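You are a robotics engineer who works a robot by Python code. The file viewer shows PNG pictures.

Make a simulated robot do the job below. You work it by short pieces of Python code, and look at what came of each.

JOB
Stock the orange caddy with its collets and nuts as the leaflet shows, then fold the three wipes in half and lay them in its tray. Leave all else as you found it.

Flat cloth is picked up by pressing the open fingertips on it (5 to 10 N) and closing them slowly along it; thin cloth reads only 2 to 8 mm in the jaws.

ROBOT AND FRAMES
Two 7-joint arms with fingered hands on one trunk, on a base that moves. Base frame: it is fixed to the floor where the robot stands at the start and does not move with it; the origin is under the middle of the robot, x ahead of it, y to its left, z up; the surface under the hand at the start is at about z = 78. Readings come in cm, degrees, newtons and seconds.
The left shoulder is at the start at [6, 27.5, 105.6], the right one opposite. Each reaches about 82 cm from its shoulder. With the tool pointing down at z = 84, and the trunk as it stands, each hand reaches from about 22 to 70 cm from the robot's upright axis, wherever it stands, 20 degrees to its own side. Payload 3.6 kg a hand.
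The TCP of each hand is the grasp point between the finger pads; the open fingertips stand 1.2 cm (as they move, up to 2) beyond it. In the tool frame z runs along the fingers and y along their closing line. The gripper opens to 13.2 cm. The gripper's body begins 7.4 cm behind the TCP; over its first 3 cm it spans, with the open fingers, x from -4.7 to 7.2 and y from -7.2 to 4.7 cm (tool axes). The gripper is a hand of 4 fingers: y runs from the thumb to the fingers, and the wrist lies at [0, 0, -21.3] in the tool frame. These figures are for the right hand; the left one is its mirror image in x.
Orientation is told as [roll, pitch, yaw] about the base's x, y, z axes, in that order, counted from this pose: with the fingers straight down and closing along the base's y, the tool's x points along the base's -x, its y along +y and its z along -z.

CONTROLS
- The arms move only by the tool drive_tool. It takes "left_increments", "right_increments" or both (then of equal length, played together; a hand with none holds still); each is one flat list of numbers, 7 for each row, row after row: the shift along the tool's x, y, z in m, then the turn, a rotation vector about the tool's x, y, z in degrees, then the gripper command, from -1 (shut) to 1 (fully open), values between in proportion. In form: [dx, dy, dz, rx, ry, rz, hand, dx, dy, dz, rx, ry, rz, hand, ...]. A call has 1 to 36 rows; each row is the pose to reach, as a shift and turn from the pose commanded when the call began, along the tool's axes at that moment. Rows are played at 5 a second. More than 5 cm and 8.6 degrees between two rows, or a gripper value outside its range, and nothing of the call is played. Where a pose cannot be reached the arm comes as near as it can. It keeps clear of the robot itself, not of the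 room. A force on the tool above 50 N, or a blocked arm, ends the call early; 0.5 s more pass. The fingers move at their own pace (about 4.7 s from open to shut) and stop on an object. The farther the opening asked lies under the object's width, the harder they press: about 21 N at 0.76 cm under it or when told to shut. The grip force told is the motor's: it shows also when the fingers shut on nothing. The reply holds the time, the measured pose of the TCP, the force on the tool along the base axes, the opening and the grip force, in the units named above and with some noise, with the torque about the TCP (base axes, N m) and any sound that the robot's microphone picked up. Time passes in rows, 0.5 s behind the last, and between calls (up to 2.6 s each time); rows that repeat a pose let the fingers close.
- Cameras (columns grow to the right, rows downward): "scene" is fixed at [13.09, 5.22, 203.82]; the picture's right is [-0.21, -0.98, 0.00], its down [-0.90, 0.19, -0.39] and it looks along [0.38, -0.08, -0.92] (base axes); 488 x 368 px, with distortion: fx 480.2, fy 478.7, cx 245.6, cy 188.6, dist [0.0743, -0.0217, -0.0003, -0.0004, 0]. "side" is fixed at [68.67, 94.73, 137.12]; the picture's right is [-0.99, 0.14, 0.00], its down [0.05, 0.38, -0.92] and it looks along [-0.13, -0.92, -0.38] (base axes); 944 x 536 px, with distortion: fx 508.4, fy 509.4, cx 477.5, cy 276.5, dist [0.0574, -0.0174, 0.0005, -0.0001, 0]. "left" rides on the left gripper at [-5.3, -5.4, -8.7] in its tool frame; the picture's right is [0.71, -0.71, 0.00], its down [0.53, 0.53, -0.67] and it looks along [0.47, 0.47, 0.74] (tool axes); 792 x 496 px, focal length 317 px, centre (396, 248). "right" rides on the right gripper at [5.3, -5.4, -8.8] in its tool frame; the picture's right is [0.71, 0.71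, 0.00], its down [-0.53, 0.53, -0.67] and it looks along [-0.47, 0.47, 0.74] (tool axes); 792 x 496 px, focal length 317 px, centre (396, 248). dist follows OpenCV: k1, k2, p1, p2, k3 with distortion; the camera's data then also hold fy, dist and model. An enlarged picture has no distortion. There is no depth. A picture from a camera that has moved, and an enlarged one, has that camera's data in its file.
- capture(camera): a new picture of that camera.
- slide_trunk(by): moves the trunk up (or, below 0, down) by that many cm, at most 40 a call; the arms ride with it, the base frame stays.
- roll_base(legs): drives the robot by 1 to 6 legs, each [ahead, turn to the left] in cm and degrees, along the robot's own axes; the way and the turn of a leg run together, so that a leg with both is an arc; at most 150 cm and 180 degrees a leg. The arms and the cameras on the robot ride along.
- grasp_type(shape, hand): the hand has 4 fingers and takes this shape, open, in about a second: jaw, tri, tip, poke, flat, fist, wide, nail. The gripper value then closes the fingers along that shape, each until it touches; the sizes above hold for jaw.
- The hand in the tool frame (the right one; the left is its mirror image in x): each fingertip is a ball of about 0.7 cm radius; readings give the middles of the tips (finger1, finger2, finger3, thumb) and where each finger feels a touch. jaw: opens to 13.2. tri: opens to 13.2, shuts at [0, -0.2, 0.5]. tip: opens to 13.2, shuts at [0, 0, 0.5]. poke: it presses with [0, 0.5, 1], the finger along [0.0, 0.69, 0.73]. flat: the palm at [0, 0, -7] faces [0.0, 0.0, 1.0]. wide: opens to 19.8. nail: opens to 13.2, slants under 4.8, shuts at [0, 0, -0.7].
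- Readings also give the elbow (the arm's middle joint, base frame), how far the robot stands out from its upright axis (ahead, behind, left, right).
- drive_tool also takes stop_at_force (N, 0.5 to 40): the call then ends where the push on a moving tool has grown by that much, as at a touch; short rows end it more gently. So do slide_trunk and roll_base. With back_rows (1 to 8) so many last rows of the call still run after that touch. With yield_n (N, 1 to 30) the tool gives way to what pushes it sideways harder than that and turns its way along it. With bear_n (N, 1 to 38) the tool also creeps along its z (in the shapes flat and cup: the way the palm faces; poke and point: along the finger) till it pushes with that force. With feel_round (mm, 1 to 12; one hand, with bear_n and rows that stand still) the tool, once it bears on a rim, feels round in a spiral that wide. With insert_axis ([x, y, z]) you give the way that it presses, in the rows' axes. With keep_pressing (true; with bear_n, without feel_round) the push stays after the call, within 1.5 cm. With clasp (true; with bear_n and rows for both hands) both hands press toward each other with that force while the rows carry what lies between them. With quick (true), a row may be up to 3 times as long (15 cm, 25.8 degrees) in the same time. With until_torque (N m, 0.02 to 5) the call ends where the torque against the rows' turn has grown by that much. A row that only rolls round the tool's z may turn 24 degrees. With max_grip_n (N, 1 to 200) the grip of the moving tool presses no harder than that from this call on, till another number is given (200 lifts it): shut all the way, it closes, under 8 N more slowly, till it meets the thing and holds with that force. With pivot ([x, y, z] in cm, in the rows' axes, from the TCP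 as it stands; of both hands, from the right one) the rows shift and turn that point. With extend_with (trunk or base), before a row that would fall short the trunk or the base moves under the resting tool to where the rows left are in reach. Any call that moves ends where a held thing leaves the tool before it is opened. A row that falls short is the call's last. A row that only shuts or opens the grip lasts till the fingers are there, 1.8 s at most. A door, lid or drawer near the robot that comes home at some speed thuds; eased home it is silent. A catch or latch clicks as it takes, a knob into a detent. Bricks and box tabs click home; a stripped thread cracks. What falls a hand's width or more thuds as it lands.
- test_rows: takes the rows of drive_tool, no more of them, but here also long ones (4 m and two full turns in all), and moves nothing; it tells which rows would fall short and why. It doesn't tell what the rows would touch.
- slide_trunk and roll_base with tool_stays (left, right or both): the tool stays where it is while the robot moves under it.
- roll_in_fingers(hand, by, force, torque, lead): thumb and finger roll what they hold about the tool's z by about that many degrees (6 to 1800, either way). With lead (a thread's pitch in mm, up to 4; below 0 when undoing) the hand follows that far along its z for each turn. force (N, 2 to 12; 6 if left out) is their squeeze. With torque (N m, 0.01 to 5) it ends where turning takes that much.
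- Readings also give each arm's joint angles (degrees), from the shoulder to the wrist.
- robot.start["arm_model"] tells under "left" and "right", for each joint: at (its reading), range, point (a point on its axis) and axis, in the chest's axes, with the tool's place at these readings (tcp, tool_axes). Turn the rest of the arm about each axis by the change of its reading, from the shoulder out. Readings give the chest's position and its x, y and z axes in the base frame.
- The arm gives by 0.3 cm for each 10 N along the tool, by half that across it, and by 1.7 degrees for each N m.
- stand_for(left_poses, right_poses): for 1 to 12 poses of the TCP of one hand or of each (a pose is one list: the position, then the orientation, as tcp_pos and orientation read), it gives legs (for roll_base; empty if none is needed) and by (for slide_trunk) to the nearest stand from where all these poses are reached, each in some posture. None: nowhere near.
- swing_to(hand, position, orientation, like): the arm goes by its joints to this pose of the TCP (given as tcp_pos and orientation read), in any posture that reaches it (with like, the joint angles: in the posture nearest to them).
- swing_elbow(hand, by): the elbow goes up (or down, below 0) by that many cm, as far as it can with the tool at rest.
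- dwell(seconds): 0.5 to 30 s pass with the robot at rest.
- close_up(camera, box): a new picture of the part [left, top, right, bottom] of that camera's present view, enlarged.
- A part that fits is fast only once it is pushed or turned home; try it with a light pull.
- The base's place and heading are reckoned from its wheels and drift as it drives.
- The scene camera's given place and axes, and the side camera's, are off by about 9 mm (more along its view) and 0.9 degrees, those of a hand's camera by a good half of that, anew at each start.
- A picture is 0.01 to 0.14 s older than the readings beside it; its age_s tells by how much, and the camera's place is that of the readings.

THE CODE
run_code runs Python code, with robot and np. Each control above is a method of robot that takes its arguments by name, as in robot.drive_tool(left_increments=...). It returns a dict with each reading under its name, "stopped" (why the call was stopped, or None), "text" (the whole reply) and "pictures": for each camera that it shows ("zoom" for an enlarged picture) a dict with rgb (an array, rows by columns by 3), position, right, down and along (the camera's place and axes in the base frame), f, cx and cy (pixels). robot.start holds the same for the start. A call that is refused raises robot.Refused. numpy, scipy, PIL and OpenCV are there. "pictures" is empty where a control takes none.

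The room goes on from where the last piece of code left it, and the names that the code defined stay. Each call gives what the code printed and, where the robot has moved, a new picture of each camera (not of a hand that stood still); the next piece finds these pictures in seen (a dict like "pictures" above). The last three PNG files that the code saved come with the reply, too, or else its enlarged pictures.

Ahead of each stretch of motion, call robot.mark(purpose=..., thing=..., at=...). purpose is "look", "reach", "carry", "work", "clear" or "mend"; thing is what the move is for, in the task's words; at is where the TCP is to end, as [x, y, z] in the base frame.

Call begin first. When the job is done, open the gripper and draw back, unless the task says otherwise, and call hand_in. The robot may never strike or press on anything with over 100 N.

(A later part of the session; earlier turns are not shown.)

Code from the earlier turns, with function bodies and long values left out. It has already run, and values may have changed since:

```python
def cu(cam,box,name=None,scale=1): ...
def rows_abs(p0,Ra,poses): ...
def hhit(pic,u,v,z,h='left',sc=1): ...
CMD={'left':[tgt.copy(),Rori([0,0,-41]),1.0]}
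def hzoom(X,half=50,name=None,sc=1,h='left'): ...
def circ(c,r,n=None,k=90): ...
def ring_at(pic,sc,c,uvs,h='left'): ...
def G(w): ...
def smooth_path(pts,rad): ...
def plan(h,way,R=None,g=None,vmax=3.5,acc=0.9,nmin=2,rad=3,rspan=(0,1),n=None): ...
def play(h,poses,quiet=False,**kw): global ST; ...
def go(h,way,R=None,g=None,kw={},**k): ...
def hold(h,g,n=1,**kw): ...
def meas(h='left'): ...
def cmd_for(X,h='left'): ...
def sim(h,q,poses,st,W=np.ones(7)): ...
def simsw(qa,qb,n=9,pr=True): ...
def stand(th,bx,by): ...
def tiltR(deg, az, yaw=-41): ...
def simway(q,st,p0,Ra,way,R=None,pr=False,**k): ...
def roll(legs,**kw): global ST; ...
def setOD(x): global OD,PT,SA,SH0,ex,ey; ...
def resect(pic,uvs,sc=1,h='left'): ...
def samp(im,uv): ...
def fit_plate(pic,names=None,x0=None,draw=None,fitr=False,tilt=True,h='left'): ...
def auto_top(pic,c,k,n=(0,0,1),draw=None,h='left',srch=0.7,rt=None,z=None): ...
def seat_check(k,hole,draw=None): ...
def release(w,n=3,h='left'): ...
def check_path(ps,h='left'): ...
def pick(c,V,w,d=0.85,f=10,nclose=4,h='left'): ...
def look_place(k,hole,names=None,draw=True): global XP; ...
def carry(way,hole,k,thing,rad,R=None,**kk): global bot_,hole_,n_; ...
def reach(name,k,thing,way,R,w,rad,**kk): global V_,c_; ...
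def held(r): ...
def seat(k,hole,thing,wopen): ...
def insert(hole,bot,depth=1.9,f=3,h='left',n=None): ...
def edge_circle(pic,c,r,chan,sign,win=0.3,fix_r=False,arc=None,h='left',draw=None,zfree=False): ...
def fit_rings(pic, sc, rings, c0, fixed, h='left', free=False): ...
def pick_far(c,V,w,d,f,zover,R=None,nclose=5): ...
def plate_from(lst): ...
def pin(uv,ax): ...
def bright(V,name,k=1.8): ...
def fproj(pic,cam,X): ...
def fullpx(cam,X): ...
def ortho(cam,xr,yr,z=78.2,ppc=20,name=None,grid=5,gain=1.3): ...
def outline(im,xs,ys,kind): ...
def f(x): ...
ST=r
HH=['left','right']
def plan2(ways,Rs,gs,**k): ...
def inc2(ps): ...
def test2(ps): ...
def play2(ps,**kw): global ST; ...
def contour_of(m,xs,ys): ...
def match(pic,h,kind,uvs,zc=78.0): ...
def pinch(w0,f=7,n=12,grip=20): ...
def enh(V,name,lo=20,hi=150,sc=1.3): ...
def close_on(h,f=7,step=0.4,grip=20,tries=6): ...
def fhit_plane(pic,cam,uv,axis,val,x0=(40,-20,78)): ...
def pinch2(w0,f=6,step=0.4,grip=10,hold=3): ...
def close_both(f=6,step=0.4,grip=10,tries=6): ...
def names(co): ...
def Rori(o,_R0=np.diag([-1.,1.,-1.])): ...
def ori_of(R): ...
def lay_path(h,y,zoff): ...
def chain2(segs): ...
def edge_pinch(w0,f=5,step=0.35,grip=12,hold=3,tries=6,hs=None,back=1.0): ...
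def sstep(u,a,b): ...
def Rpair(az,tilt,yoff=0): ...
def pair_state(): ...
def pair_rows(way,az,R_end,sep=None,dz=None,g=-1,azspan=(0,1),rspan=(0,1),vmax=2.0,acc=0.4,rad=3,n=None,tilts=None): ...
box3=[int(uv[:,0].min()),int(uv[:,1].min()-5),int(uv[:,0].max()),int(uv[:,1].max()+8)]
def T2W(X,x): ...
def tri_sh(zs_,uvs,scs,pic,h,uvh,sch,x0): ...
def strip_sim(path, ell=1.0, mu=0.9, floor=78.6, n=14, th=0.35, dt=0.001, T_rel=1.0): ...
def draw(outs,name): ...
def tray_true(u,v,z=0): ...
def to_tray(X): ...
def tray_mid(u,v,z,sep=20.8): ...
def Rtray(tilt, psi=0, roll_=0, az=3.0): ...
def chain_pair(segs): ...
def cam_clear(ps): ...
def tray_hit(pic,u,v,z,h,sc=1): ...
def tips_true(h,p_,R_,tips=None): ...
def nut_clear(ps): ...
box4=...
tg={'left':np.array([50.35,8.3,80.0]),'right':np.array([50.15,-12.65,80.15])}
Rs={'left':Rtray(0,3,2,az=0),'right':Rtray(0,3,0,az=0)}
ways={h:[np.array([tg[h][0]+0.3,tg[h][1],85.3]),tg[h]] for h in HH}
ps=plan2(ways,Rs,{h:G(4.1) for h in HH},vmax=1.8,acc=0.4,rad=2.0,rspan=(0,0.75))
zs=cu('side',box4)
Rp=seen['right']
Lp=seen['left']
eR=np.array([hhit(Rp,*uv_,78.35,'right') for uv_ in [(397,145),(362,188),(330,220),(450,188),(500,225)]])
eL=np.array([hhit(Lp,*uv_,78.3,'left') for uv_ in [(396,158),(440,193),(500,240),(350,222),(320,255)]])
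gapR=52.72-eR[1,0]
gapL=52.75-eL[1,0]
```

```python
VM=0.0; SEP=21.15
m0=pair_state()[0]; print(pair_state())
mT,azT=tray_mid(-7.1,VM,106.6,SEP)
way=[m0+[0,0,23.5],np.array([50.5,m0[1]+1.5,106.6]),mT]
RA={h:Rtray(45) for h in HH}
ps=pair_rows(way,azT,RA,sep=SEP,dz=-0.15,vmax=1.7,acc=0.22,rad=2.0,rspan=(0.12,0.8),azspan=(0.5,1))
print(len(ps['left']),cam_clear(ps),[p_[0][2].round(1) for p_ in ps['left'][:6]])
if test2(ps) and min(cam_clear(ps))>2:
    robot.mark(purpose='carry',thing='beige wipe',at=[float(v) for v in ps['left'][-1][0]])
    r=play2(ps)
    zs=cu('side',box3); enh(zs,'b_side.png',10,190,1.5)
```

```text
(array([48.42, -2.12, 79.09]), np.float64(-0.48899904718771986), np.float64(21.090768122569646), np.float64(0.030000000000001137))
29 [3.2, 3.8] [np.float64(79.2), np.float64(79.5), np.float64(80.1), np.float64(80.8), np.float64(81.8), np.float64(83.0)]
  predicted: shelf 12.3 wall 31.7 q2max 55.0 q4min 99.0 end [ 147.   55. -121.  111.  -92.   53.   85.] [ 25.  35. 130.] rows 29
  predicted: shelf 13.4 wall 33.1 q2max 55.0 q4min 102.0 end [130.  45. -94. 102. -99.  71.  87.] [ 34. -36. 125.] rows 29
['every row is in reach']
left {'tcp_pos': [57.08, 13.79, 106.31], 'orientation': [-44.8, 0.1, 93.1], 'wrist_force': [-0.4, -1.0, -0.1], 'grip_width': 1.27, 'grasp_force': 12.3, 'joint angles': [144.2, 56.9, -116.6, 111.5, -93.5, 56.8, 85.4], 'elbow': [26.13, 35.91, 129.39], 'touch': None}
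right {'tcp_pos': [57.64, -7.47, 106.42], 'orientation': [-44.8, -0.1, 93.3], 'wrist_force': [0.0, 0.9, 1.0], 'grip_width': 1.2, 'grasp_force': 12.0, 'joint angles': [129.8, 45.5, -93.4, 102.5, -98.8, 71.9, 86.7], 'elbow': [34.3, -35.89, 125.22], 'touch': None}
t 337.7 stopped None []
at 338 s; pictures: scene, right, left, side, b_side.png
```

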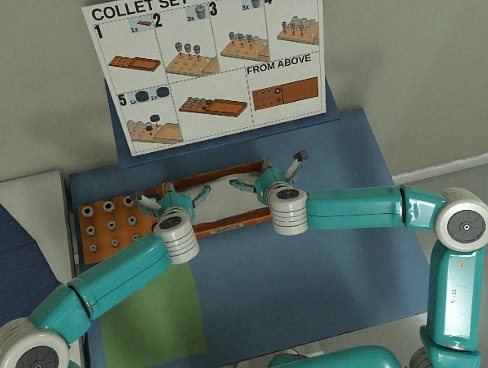

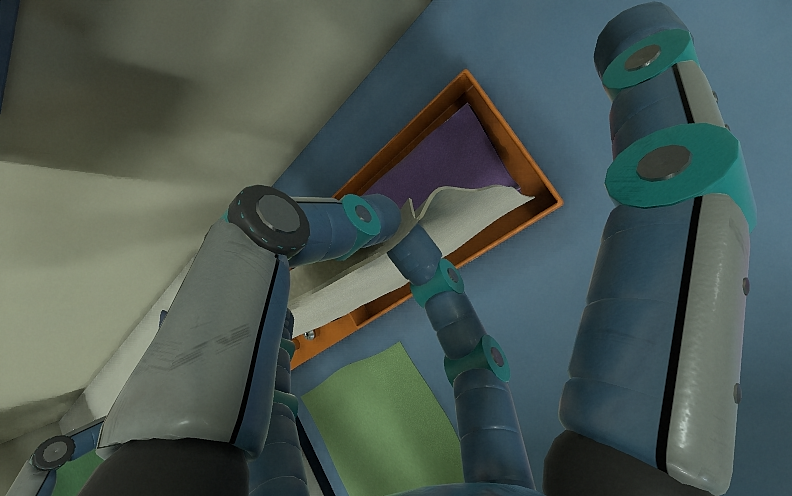

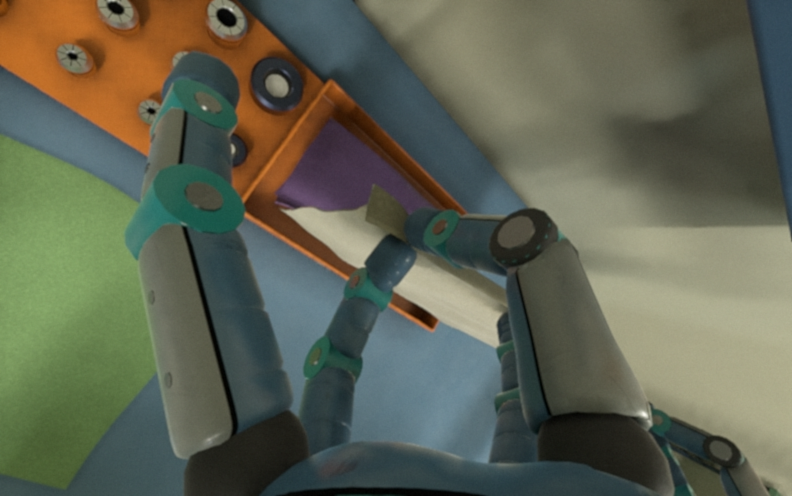

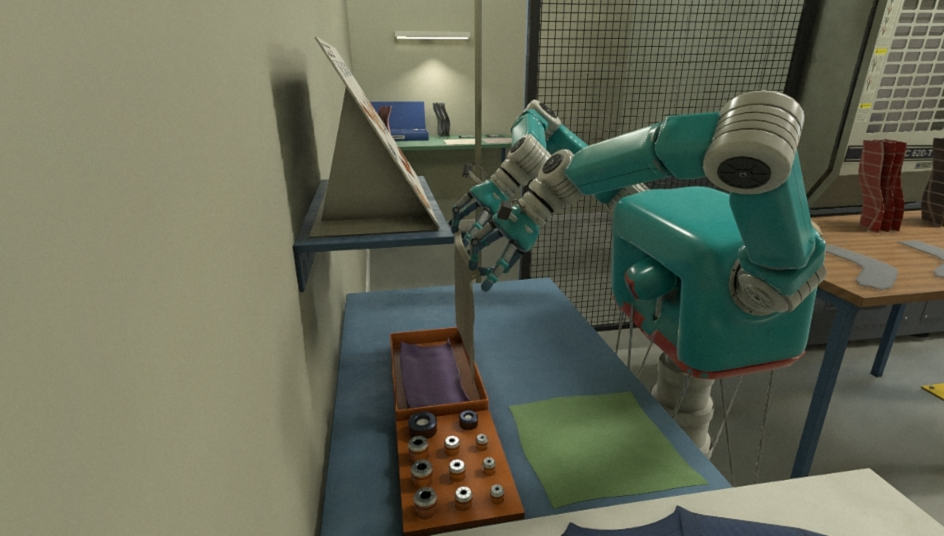

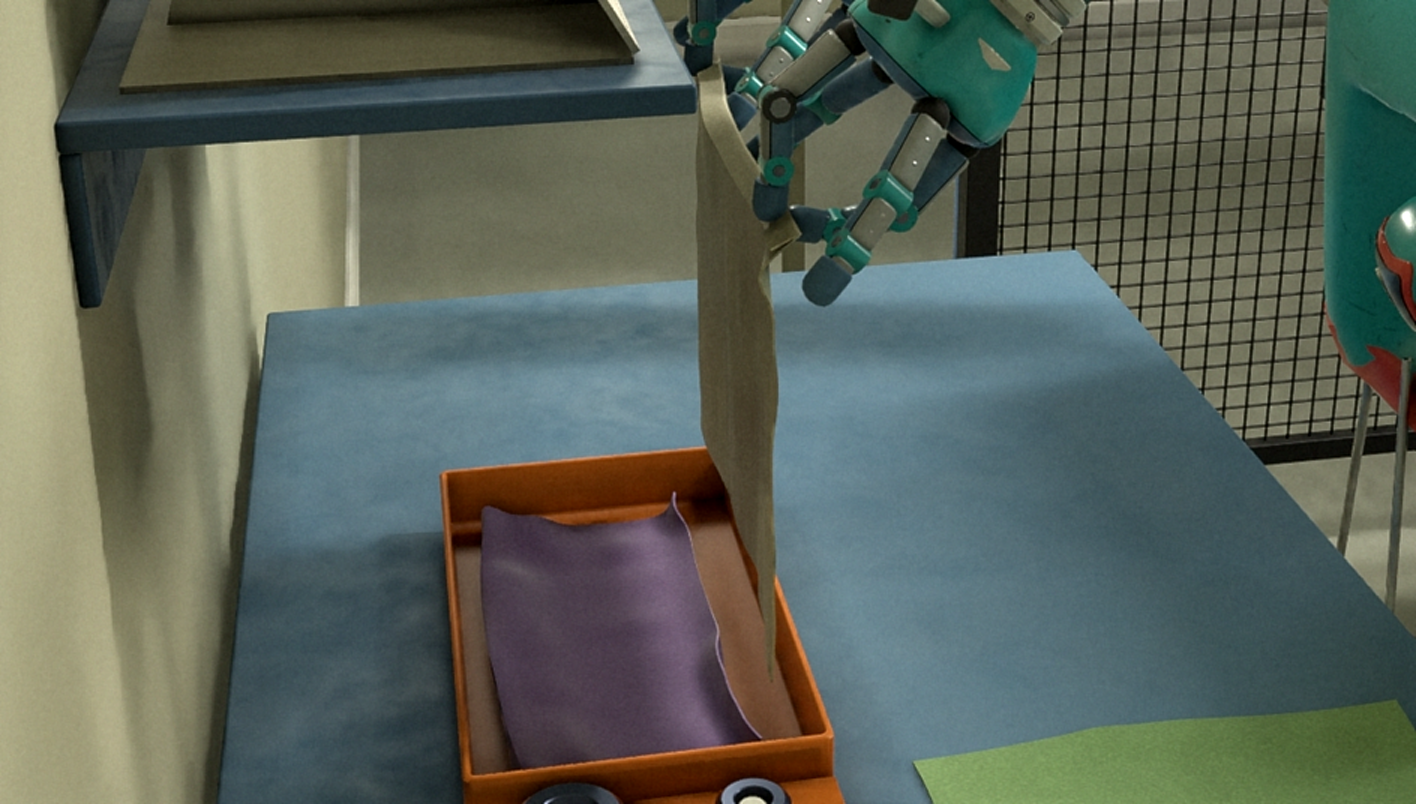

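```python
Rp=seen['right']; Lp=seen['left']
for a_ in [((772,681),Lp,'left',(284,211),(57,15,83)),((703,436),Rp,'right',(534,197),(58,-9,83)),((675,492),Rp,'right',(520,189),(60,-9,80.5)),((762,738),Lp,'left',(277,205),(58,15,80))]:
    X_,res_=tri_sh(zs,a_[0],1.5,a_[1],a_[2],a_[3],1,a_[4]); print(to_tray(X_).round(2),res_)
```

```text
[[-6.07 11.01 82.87]] [-0.6 -0.1 -0.2  0.2]
[[ -6.48 -13.05  83.59]] [-0.6 -0.   0.1  0.2]
[[ -4.73 -12.19  80.57]] [-0.4 -0.   0.1  0.1]
[[-5.62 11.51 80.05]] [ 0.  0.  0. -0.]
at 338 s; pictures: none, as the robot has not moved
```

```python
VM=0.3; SEP=21.0
wy=[tray_mid(u_,VM,z_,SEP)[0] for u_,z_ in [(-7.3,102.6),(-6.2,101.3),(-4.0,98.8),(5.0,90.6)]]
ps=pair_rows(wy,azT,RA,sep=SEP,dz=0.1,vmax=1.1,acc=0.3,rad=0.7)
print(len(ps['left']),cam_clear(ps))
if test2(ps) and min(cam_clear(ps))>2:
    robot.mark(purpose='work',thing='beige wipe',at=[float(v) for v in ps['left'][-1][0]])
    r=play2(ps)
    zs=cu('side',box4); enh(zs,'b_side.png',10,190,1.5)
    im,xs,ys=ortho('scene',(52,76),(-15,21),z=79.5,ppc=28,name='b_top.png',gain=1.4)
```

```text
23 [3.3, 3.8]
  predicted: shelf 7.4 wall 25.2 q2max 57.0 q4min 90.0 end [ 120.   42. -122.   90. -111.   42.   91.] [ 36.  31. 120.] rows 23
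  predicted: shelf 7.7 wall 25.8 q2max 45.0 q4min 79.0 end [ 111.   31. -102.   79. -114.   56.   85.] [ 40. -31. 114.] rows 23
['every row is in reach']
left {'tcp_pos': [69.11, 14.71, 90.33], 'orientation': [-44.9, -0.2, 93.0], 'wrist_force': [-0.5, -0.5, 0.2], 'grip_width': 1.26, 'grasp_force': 11.8, 'joint angles': [120.6, 41.9, -122.1, 90.2, -111.3, 42.0, 91.8], 'elbow': [35.89, 31.4, 119.79], 'touch': None}
right {'tcp_pos': [69.66, -6.38, 90.23], 'orientation': [-44.6, -0.3, 93.2], 'wrist_force': [0.0, 0.2, 1.1], 'grip_width': 1.2, 'grasp_force': 12.1, 'joint angles': [111.1, 30.9, -102.4, 79.4, -113.6, 55.4, 85.1], 'elbow': [40.41, -30.9, 114.51], 'touch': None}
t 345.3 stopped None []
at 346 s; pictures: scene, right, left, side, b_side.png, b_top.png
```

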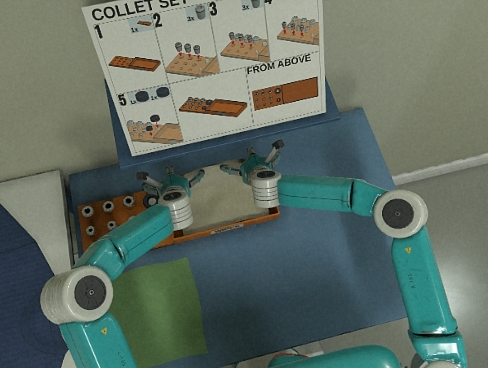

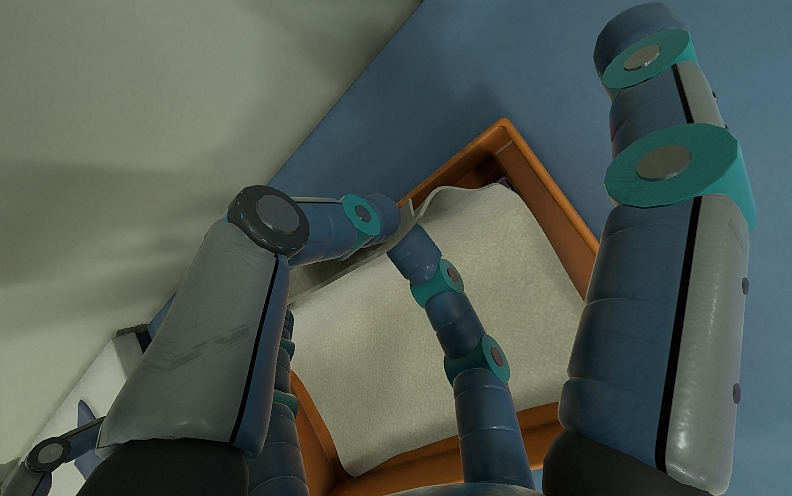

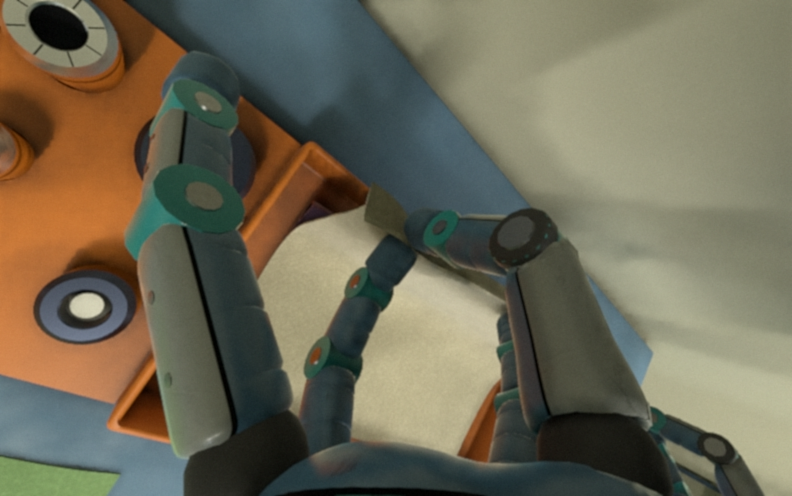

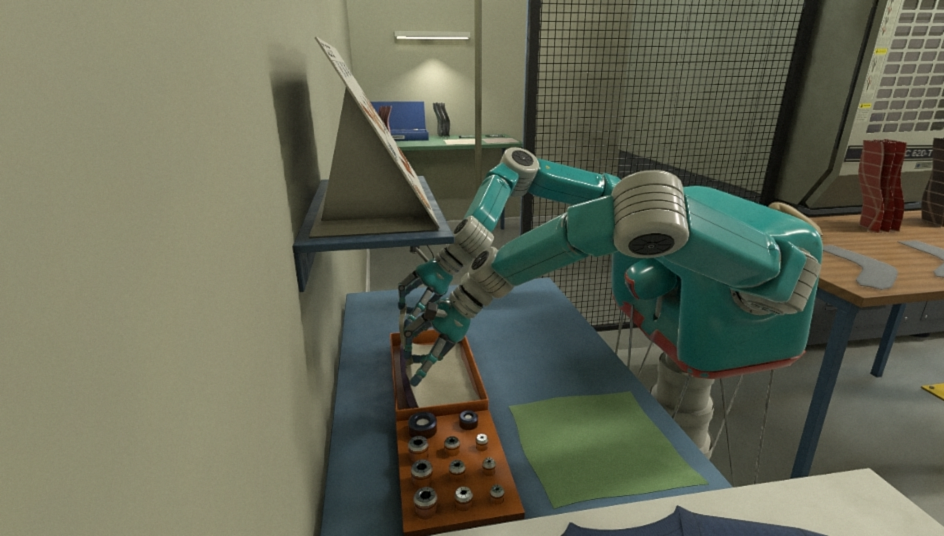

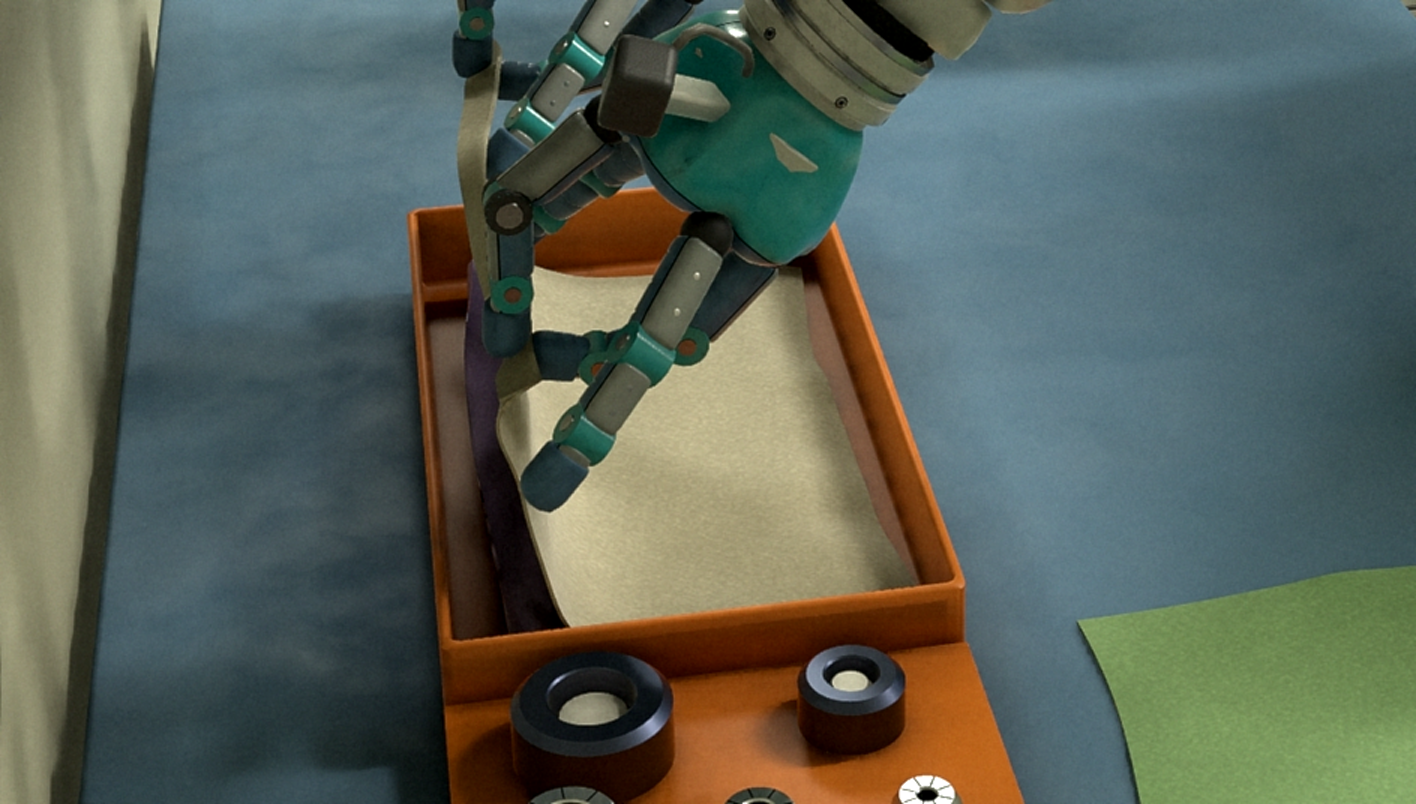

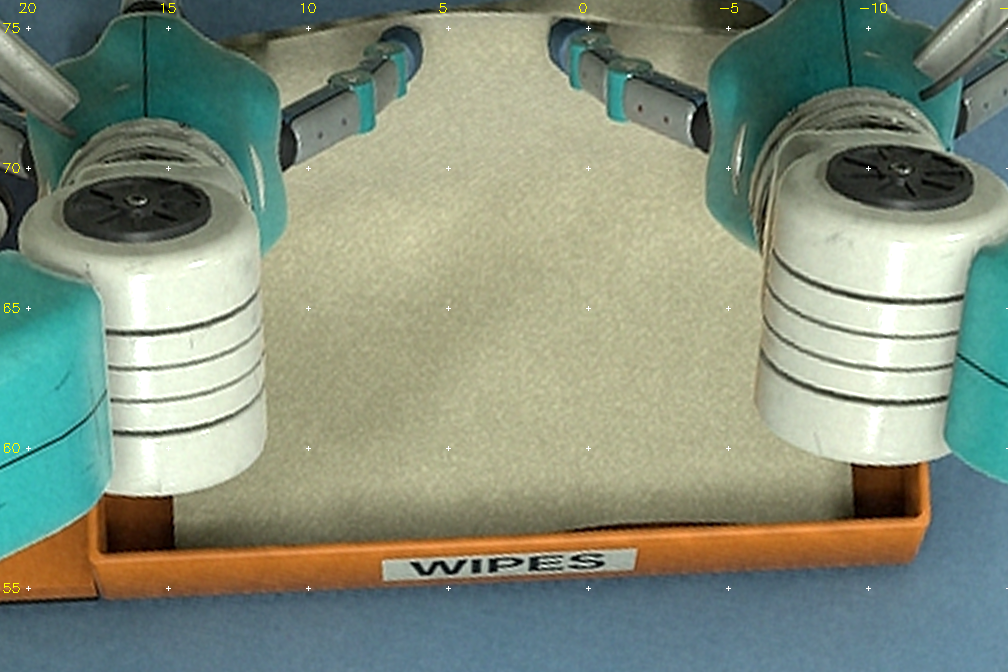

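```python
for uv_ in [(918,582),(870,490),(835,400),(812,355),(803,268),(640,277),(580,277),(535,268)]:
    print(uv_,to_tray(fhit_plane(zs,'side',np.array(uv_)/1.5,2,78.9 if uv_[0]>700 else 79.5,x0=(62,0,78)))[0].round(2))
for uv_ in [(497,410),(520,490),(545,575),(568,625)]:
    print('left edge',uv_,to_tray(fhit_plane(zs,'side',np.array(uv_)/1.5,1,15.4,x0=(68,0,82)))[0].round(2))
Rp=seen['right']; Lp=seen['left']
print('R',[tray_hit(Rp,*uv_,78.9,'right').tolist() for uv_ in [(354,477),(400,452),(455,436),(545,405)]],[tray_hit(Rp,*uv_,79.7,'right').tolist() for uv_ in [(580,295),(535,225),(505,186)]])
print('L',[tray_hit(Lp,*uv_,79.7,'left').tolist() for uv_ in [(258,280),(300,225)]])
```

```text
(918, 582) [-7.78  9.96 78.9 ]
(870, 490) [-7.18  4.17 78.9 ]
(835, 400) [-6.97 -2.02 78.9 ]
(812, 355) [-6.65 -5.41 78.9 ]
(803, 268) [ -7.41 -12.25  78.9 ]
(640, 277) [ -0.63 -11.76  79.5 ]
(580, 277) [  1.76 -12.23  79.5 ]
(535, 268) [  3.49 -13.33  79.5 ]
left edge (497, 410) [ 6.16 11.9  88.65]
left edge (520, 490) [ 5.59 11.92 85.63]
left edge (545, 575) [ 4.96 11.95 82.32]
left edge (568, 625) [ 4.3  11.98 80.3 ]
R [[-7.9, 12.49, 78.9], [-6.99, 5.98, 78.9], [-7.03, 0.34, 78.9], [-6.81, -6.92, 78.9]] [[-1.48, -12.44, 79.7], [3.1, -12.59, 79.7], [5.99, -12.46, 79.7]]
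L [[0.27, 12.24, 79.7], [4.49, 12.02, 79.7]]
at 346 s; pictures: none, as the robot has not moved
```

```python
RB={'left':Rtray(10,18),'right':Rtray(10,8)}
wy3=[tray_mid(u_,VM,z_,SEP)[0] for u_,z_ in [(5.1,89.7),(3.5,88.4),(0.4,85.6),(-2.4,83.6),(-3.5,82.7)]]
ps=pair_rows(wy3,azT,RB,dz=-0.1,vmax=0.9,acc=0.25,rad=0.6,rspan=(0.12,0.95))
nc=nut_clear(ps); print(nc,tips_true('left',*ps['left'][-1][:2]).round(2).tolist())
if test2(ps) and nc.min()>0.4:
    robot.mark(purpose='work',thing='beige wipe',at=[float(v) for v in ps['left'][-1][0]])
    r=play2(ps,stop_at_force=6)
    zs=cu('side',box4); enh(zs,'b_side.png',10,190,1.5)
```

```text
[0.5 1.2] [[62.1, 21.01, 82.3], [59.75, 13.88, 82.24], [58.22, 6.49, 81.51], [60.93, 13.54, 82.3]]
  predicted: shelf 5.3 wall 22.2 q2max 42.0 q4min 81.0 end [ 111.   41. -113.   81.  -70.   57.   38.] [ 38.  32. 115.] rows 17
  predicted: shelf 5.6 wall 22.9 q2max 30.0 q4min 69.0 end [103.  27. -95.  69. -81.  70.  68.] [ 41. -30. 110.] rows 17
['every row is in reach']
left {'tcp_pos': [60.59, 14.26, 82.37], 'orientation': [-9.2, -3.0, 75.3], 'wrist_force': [0.2, -1.2, 0.3], 'grip_width': 1.26, 'grasp_force': 12.4, 'joint angles': [111.3, 41.0, -113.2, 81.6, -70.2, 57.3, 38.3], 'elbow': [37.6, 32.11, 115.43], 'touch': None}
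right {'tcp_pos': [61.16, -6.81, 82.49], 'orientation': [-9.9, -1.8, 85.5], 'wrist_force': [-0.1, 0.8, 0.3], 'grip_width': 1.2, 'grasp_force': 11.8, 'joint angles': [103.4, 28.0, -94.7, 70.3, -81.3, 69.5, 68.5], 'elbow': [41.41, -30.39, 110.3], 'touch': None}
t 354.4 stopped None []
at 354 s; pictures: scene, right, left, side, b_side.png
```

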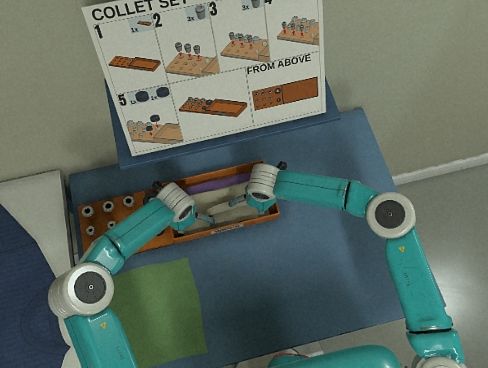

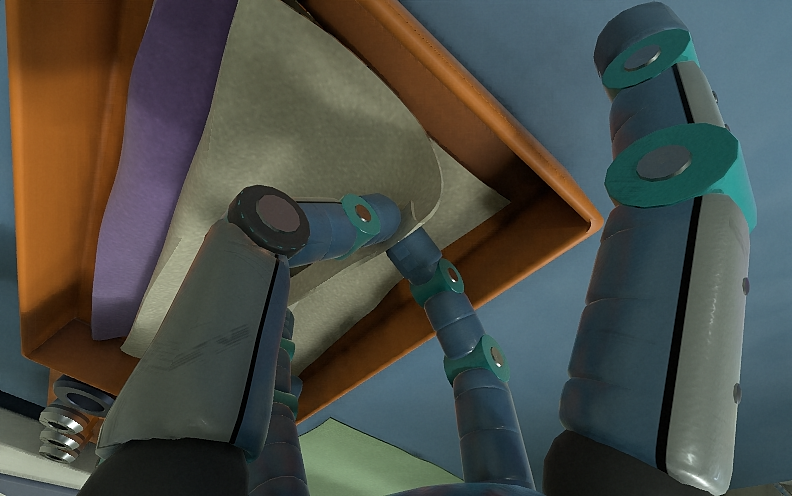

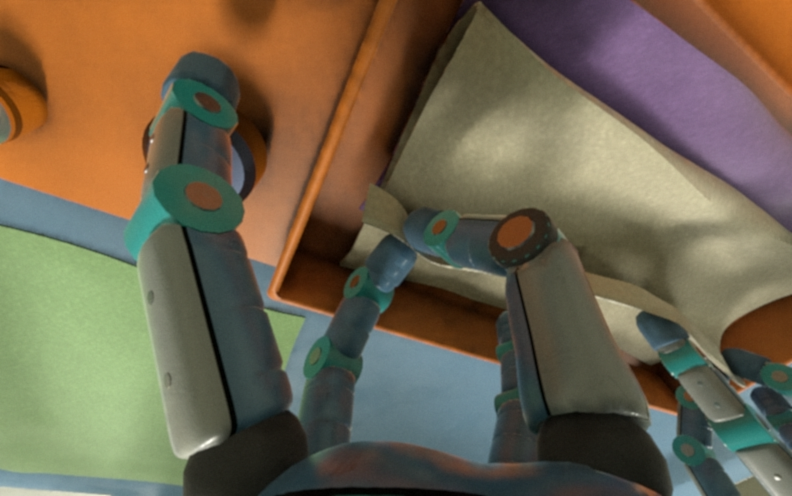

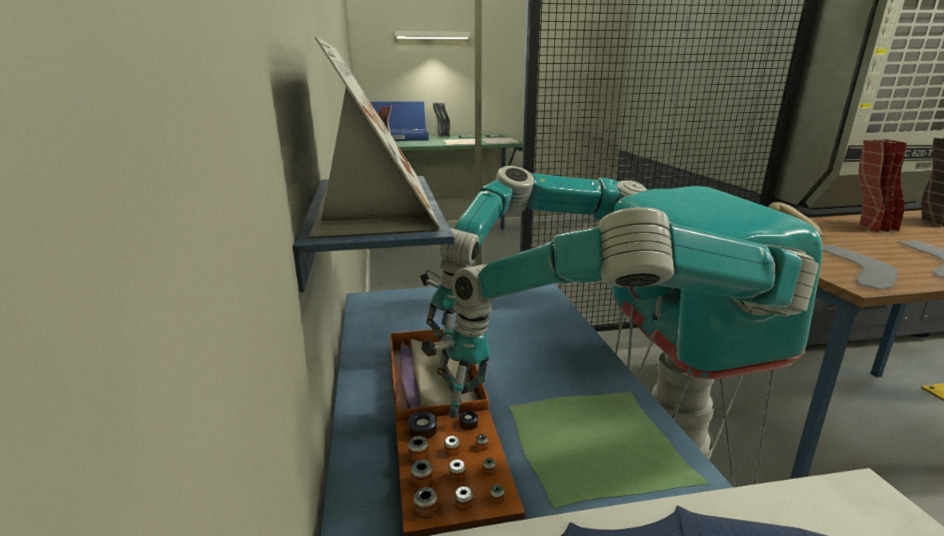

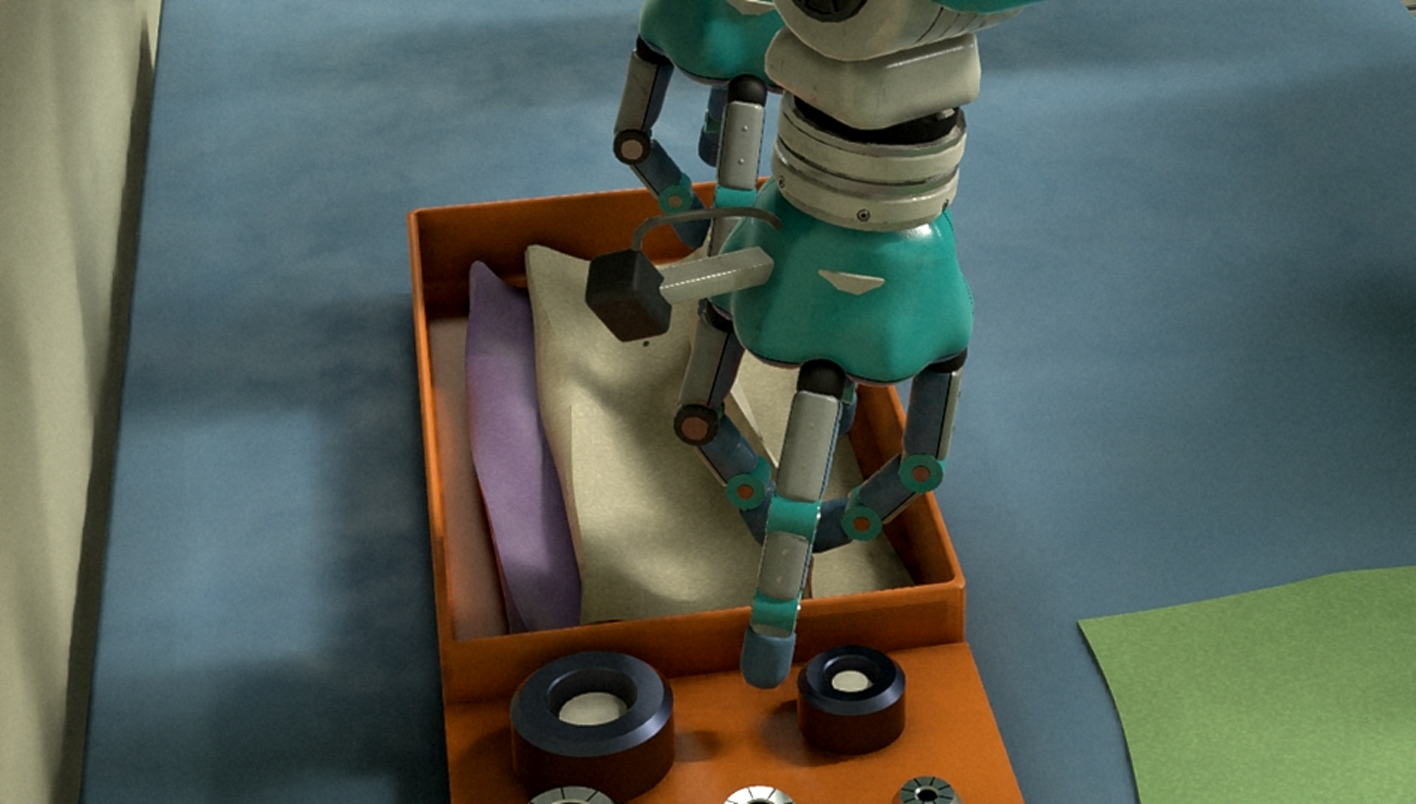

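```python
robot.mark(purpose='clear',thing='beige wipe',at=[59.3,14.3,86.0])
offs=[(0,0,0),(-0.1,0,0.1),(-0.2,0,0.2),(-0.35,0,0.35),(-0.5,0,0.5),(-0.65,0,0.9),(-0.9,0,1.5),(-1.2,0,2.3),(-1.4,0,3.1),(-1.5,0,3.6)]
ps={h:[(CMD[h][0]+o_,CMD[h][1],G(2.2)) for o_ in offs] for h in HH}
cl=[check_path(ps[h],h) for h in HH]
if min(c_[0] for c_ in cl)>2:
    r=play2(ps)
    zs=cu('side',box4); enh(zs,'b_side.png',10,190,1.5)
    im,xs,ys=ortho('scene',(52,76),(-15,21),z=79.5,ppc=28,name='b_top.png',gain=1.4)
```

```text
predicted: shelf 4.0 wall 22.4 q2max 44.0 q4min 81.0 end [ 115.   44. -112.   86.  -69.   60.   39.] [ 36.  33. 118.] rows 10
  predicted: shelf 4.4 wall 23.0 q2max 30.0 q4min 69.0 end [107.  30. -93.  74. -80.  73.  71.] [ 41. -31. 113.] rows 10
left {'tcp_pos': [59.08, 14.21, 86.02], 'orientation': [-9.2, -3.0, 75.4], 'wrist_force': [-0.1, -0.1, 0.0], 'grip_width': 2.17, 'grasp_force': 0.1, 'joint angles': [116.4, 44.0, -113.5, 86.3, -67.9, 59.3, 39.3], 'elbow': [36.3, 32.8, 118.11], 'touch': None}
right {'tcp_pos': [59.61, -6.85, 86.07], 'orientation': [-9.9, -1.8, 85.5], 'wrist_force': [0.1, -0.8, -0.1], 'grip_width': 2.22, 'grasp_force': 0.0, 'joint angles': [107.0, 31.1, -93.3, 75.6, -79.8, 72.2, 71.1], 'elbow': [40.89, -31.51, 112.59], 'touch': None}
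t 358.2 stopped None []
at 358 s; pictures: scene, right, left, side, b_side.png, b_top.png
```

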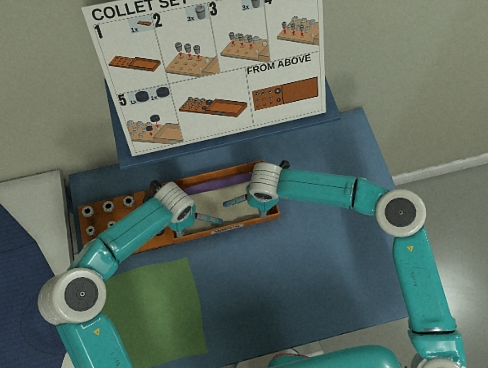

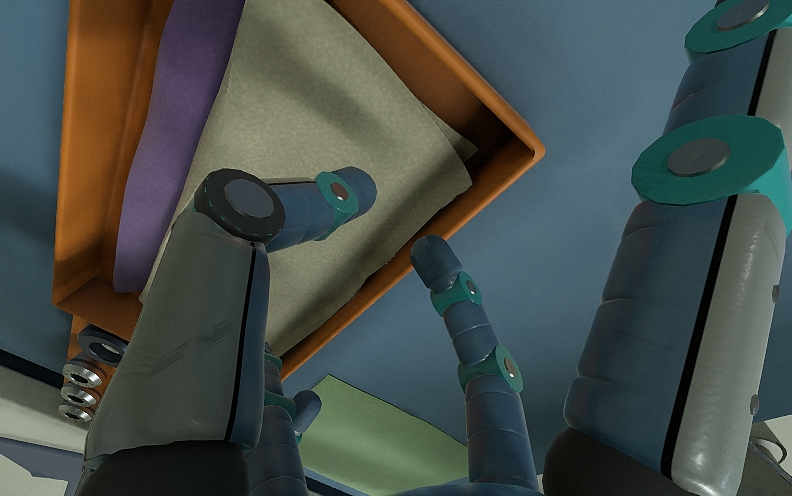

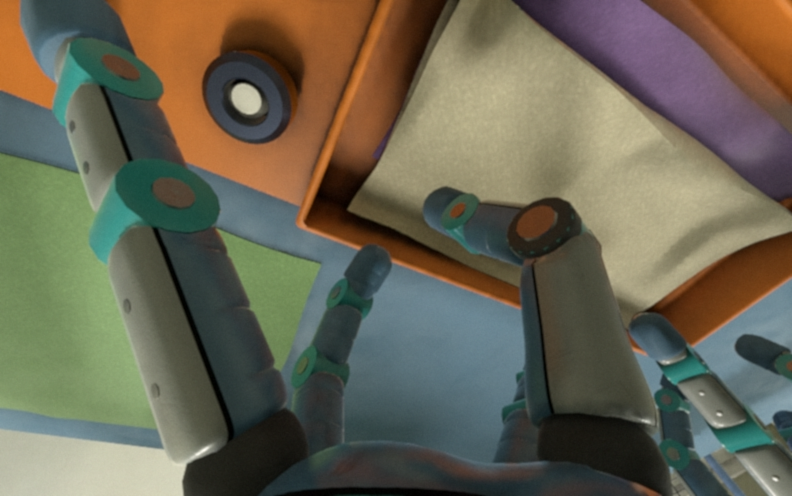

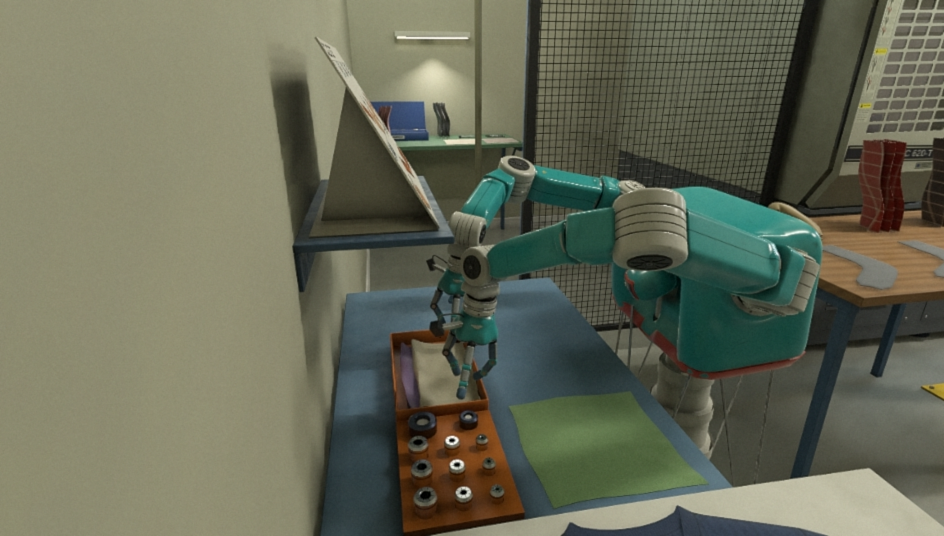

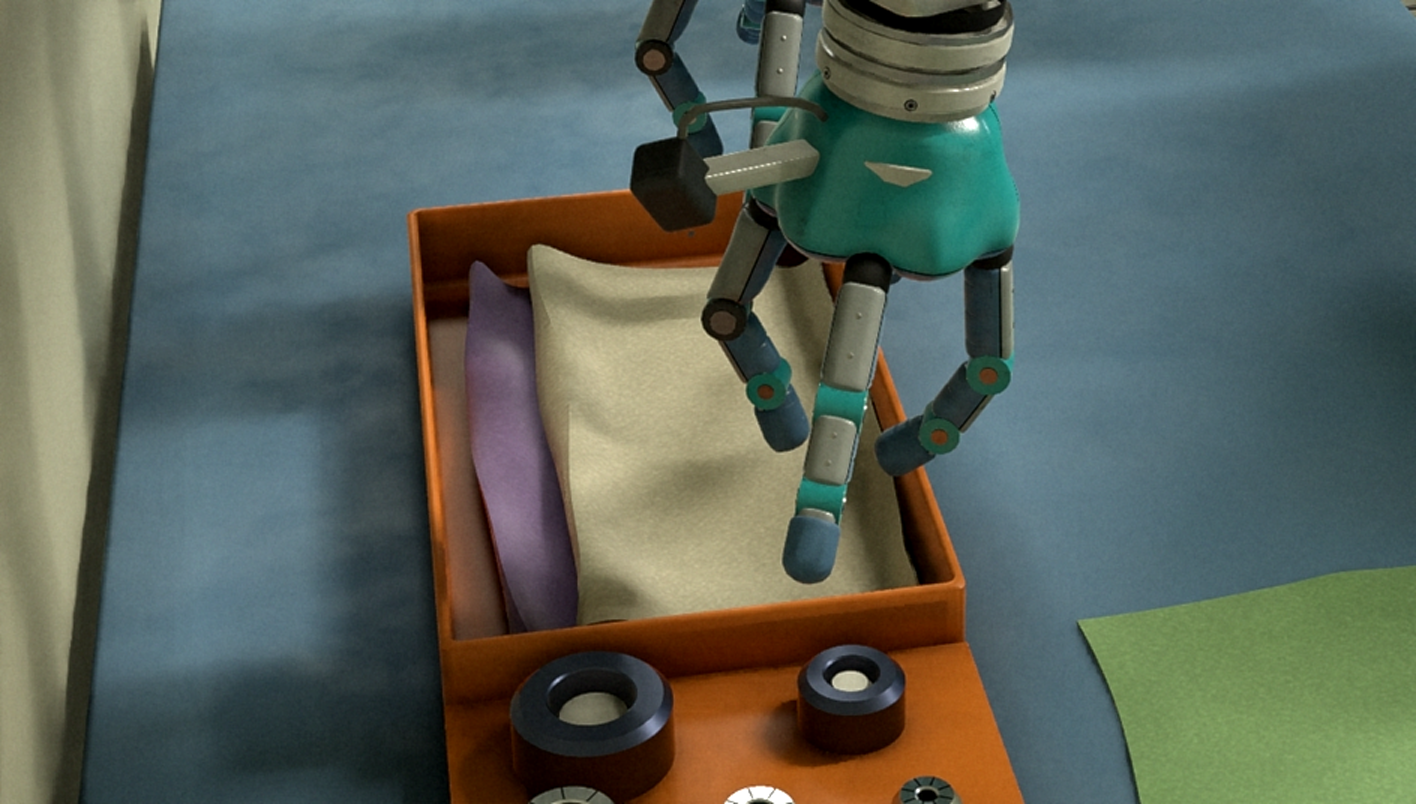

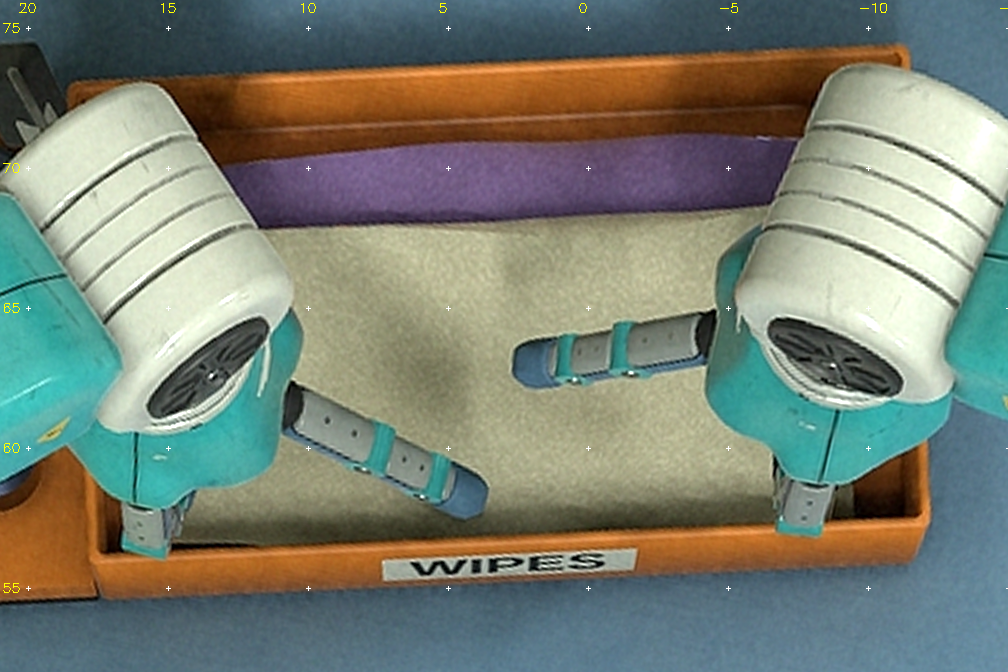

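```python
h='left'
rows_=plan(h,[np.array([46.0,16.5,85.6]),np.array([38.1,17.2,84.0]),np.array([38.1,17.2,80.0])],Rori([0,0,90]),1.0,vmax=1.7,acc=0.4,rad=2.0,rspan=(0,0.8))
# open only once the tips are well above the tray wall
print(len(rows_),check_path(rows_,h),robot.test_rows(left_increments=rows_abs(*CMD[h][:2],rows_))['text'].split('\n')[0])
robot.mark(purpose='reach',thing='green wipe',at=[38.1,17.2,79.8])
r=play(h,rows_)
```

```text
predicted: shelf 4.1 wall 23.6 q2max 59.0 q4min 86.0 end [ 122.   55. -125.  130.  -82.   47.   83.] [ 33.  38. 121.] rows 19
19 (np.float64(4.1), np.float64(23.6)) every row is in reach
t 362.9 stopped None {'tcp_pos': [37.87, 17.17, 79.88], 'orientation': [0.1, -0.1, 89.9], 'wrist_force': [0.1, -0.1, 0.6], 'torque': [0.01, 0.02, 0.02], 'grip_width': 13.14, 'grasp_force': 0.1, 'joint angles': [121.7, 55.3, -124.3, 130.9, -82.8, 47.0, 84.0], 'elbow': [32.72, 38.01, 120.69]}
  | ["left joints allow a turn about the tool's z of: [250.0, -100.0]"]
  cmd [38.1 17.2 80. ] clear shelf/wall/elbow-low [22.2, 42.7, 114.0]
at 363 s; pictures: scene, left, side
```

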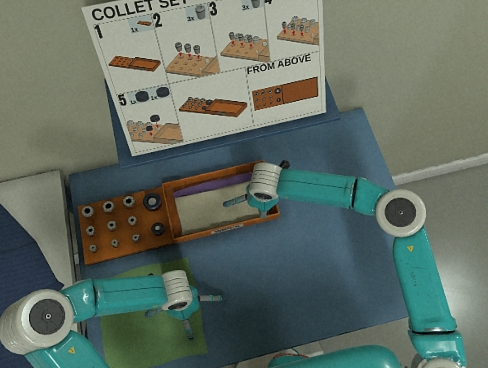

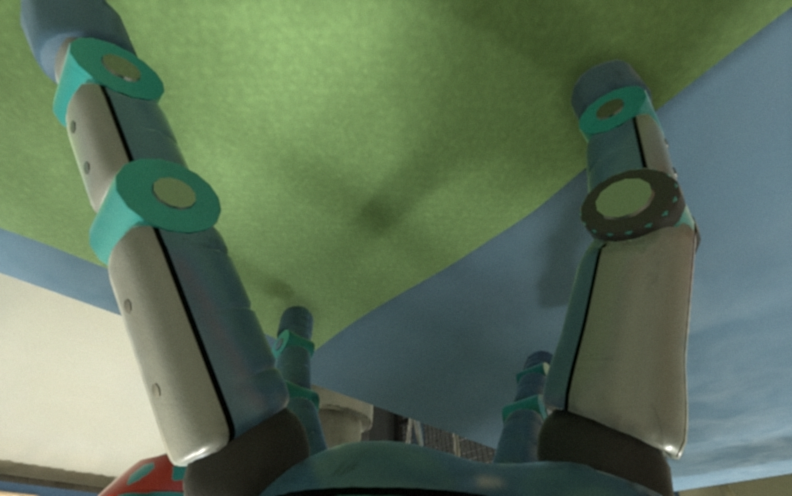

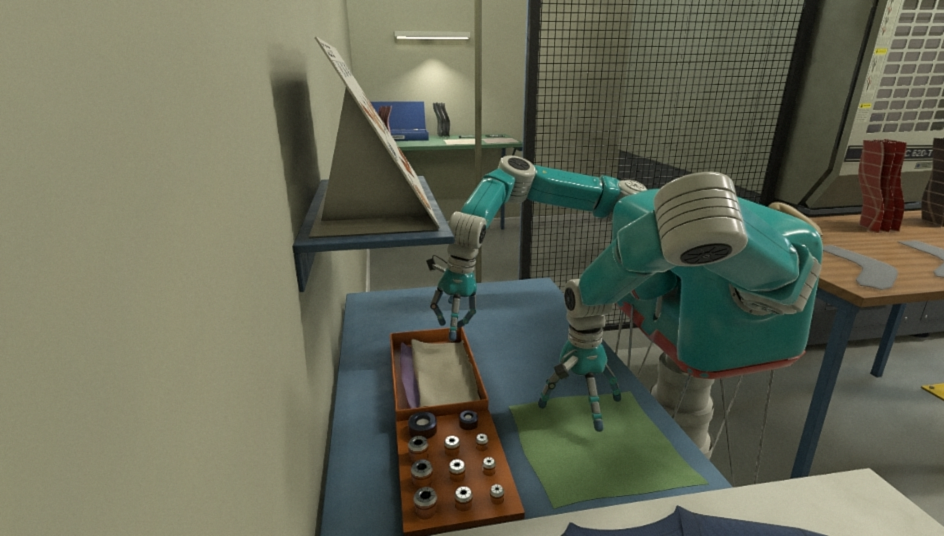

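```python
h='left'; tp_=np.array(ST['left_fingertips']); print(tp_[1],tp_[3])
lean=np.degrees((tp_[3][2]-tp_[1][2])/14.6); print('thumb lower by deg',lean)
Rd=tiltR(float(np.clip(lean,-0.6,0.6)),0,90)
print([(Rd@tp_[i]).round(2) for i in (1,3)])
p_=CMD[h][0].copy()
ds=[0]*6+list(np.cumsum([0.2,0.4,0.6]+[0.75]*11+[0.55,0.35,0.15]))
rows_=[(p_+[0,-d_,0],Rd,1.0) for d_ in ds]
robot.mark(purpose='work',thing='green wipe',at=[38.1,6.7,79.3])
r=play(h,rows_,bear_n=5)
im,xs,ys=ortho('scene',(20,58),(-6,46),ppc=16,name='b_top.png')
```

```text
[0.04 7.36 0.47] [ 0.05 -7.31  0.56]
thumb lower by deg 0.3531931613820147
[array([-7.36, -0.04, -0.52]), array([ 7.31, -0.05, -0.51])]
t 368.0 stopped None {'tcp_pos': [37.83, 6.87, 79.2], 'orientation': [-0.1, -0.3, 90.0], 'wrist_force': [-1.1, 4.5, 6.4], 'torque': [0.02, -0.06, 0.05], 'grip_width': 13.2, 'grasp_force': 0.0, 'joint angles': [120.1, 37.1, -114.5, 121.7, -78.6, 48.6, 94.7], 'elbow': [36.71, 28.8, 119.41]}
  | ["left joints allow a turn about the tool's z of: [270.0, -140.0]"]
  cmd [37.83  6.87 79.2 ] clear shelf/wall/elbow-low [20.8, 43.0, 112.6]
at 368 s; pictures: scene, left, side, b_top.png
```

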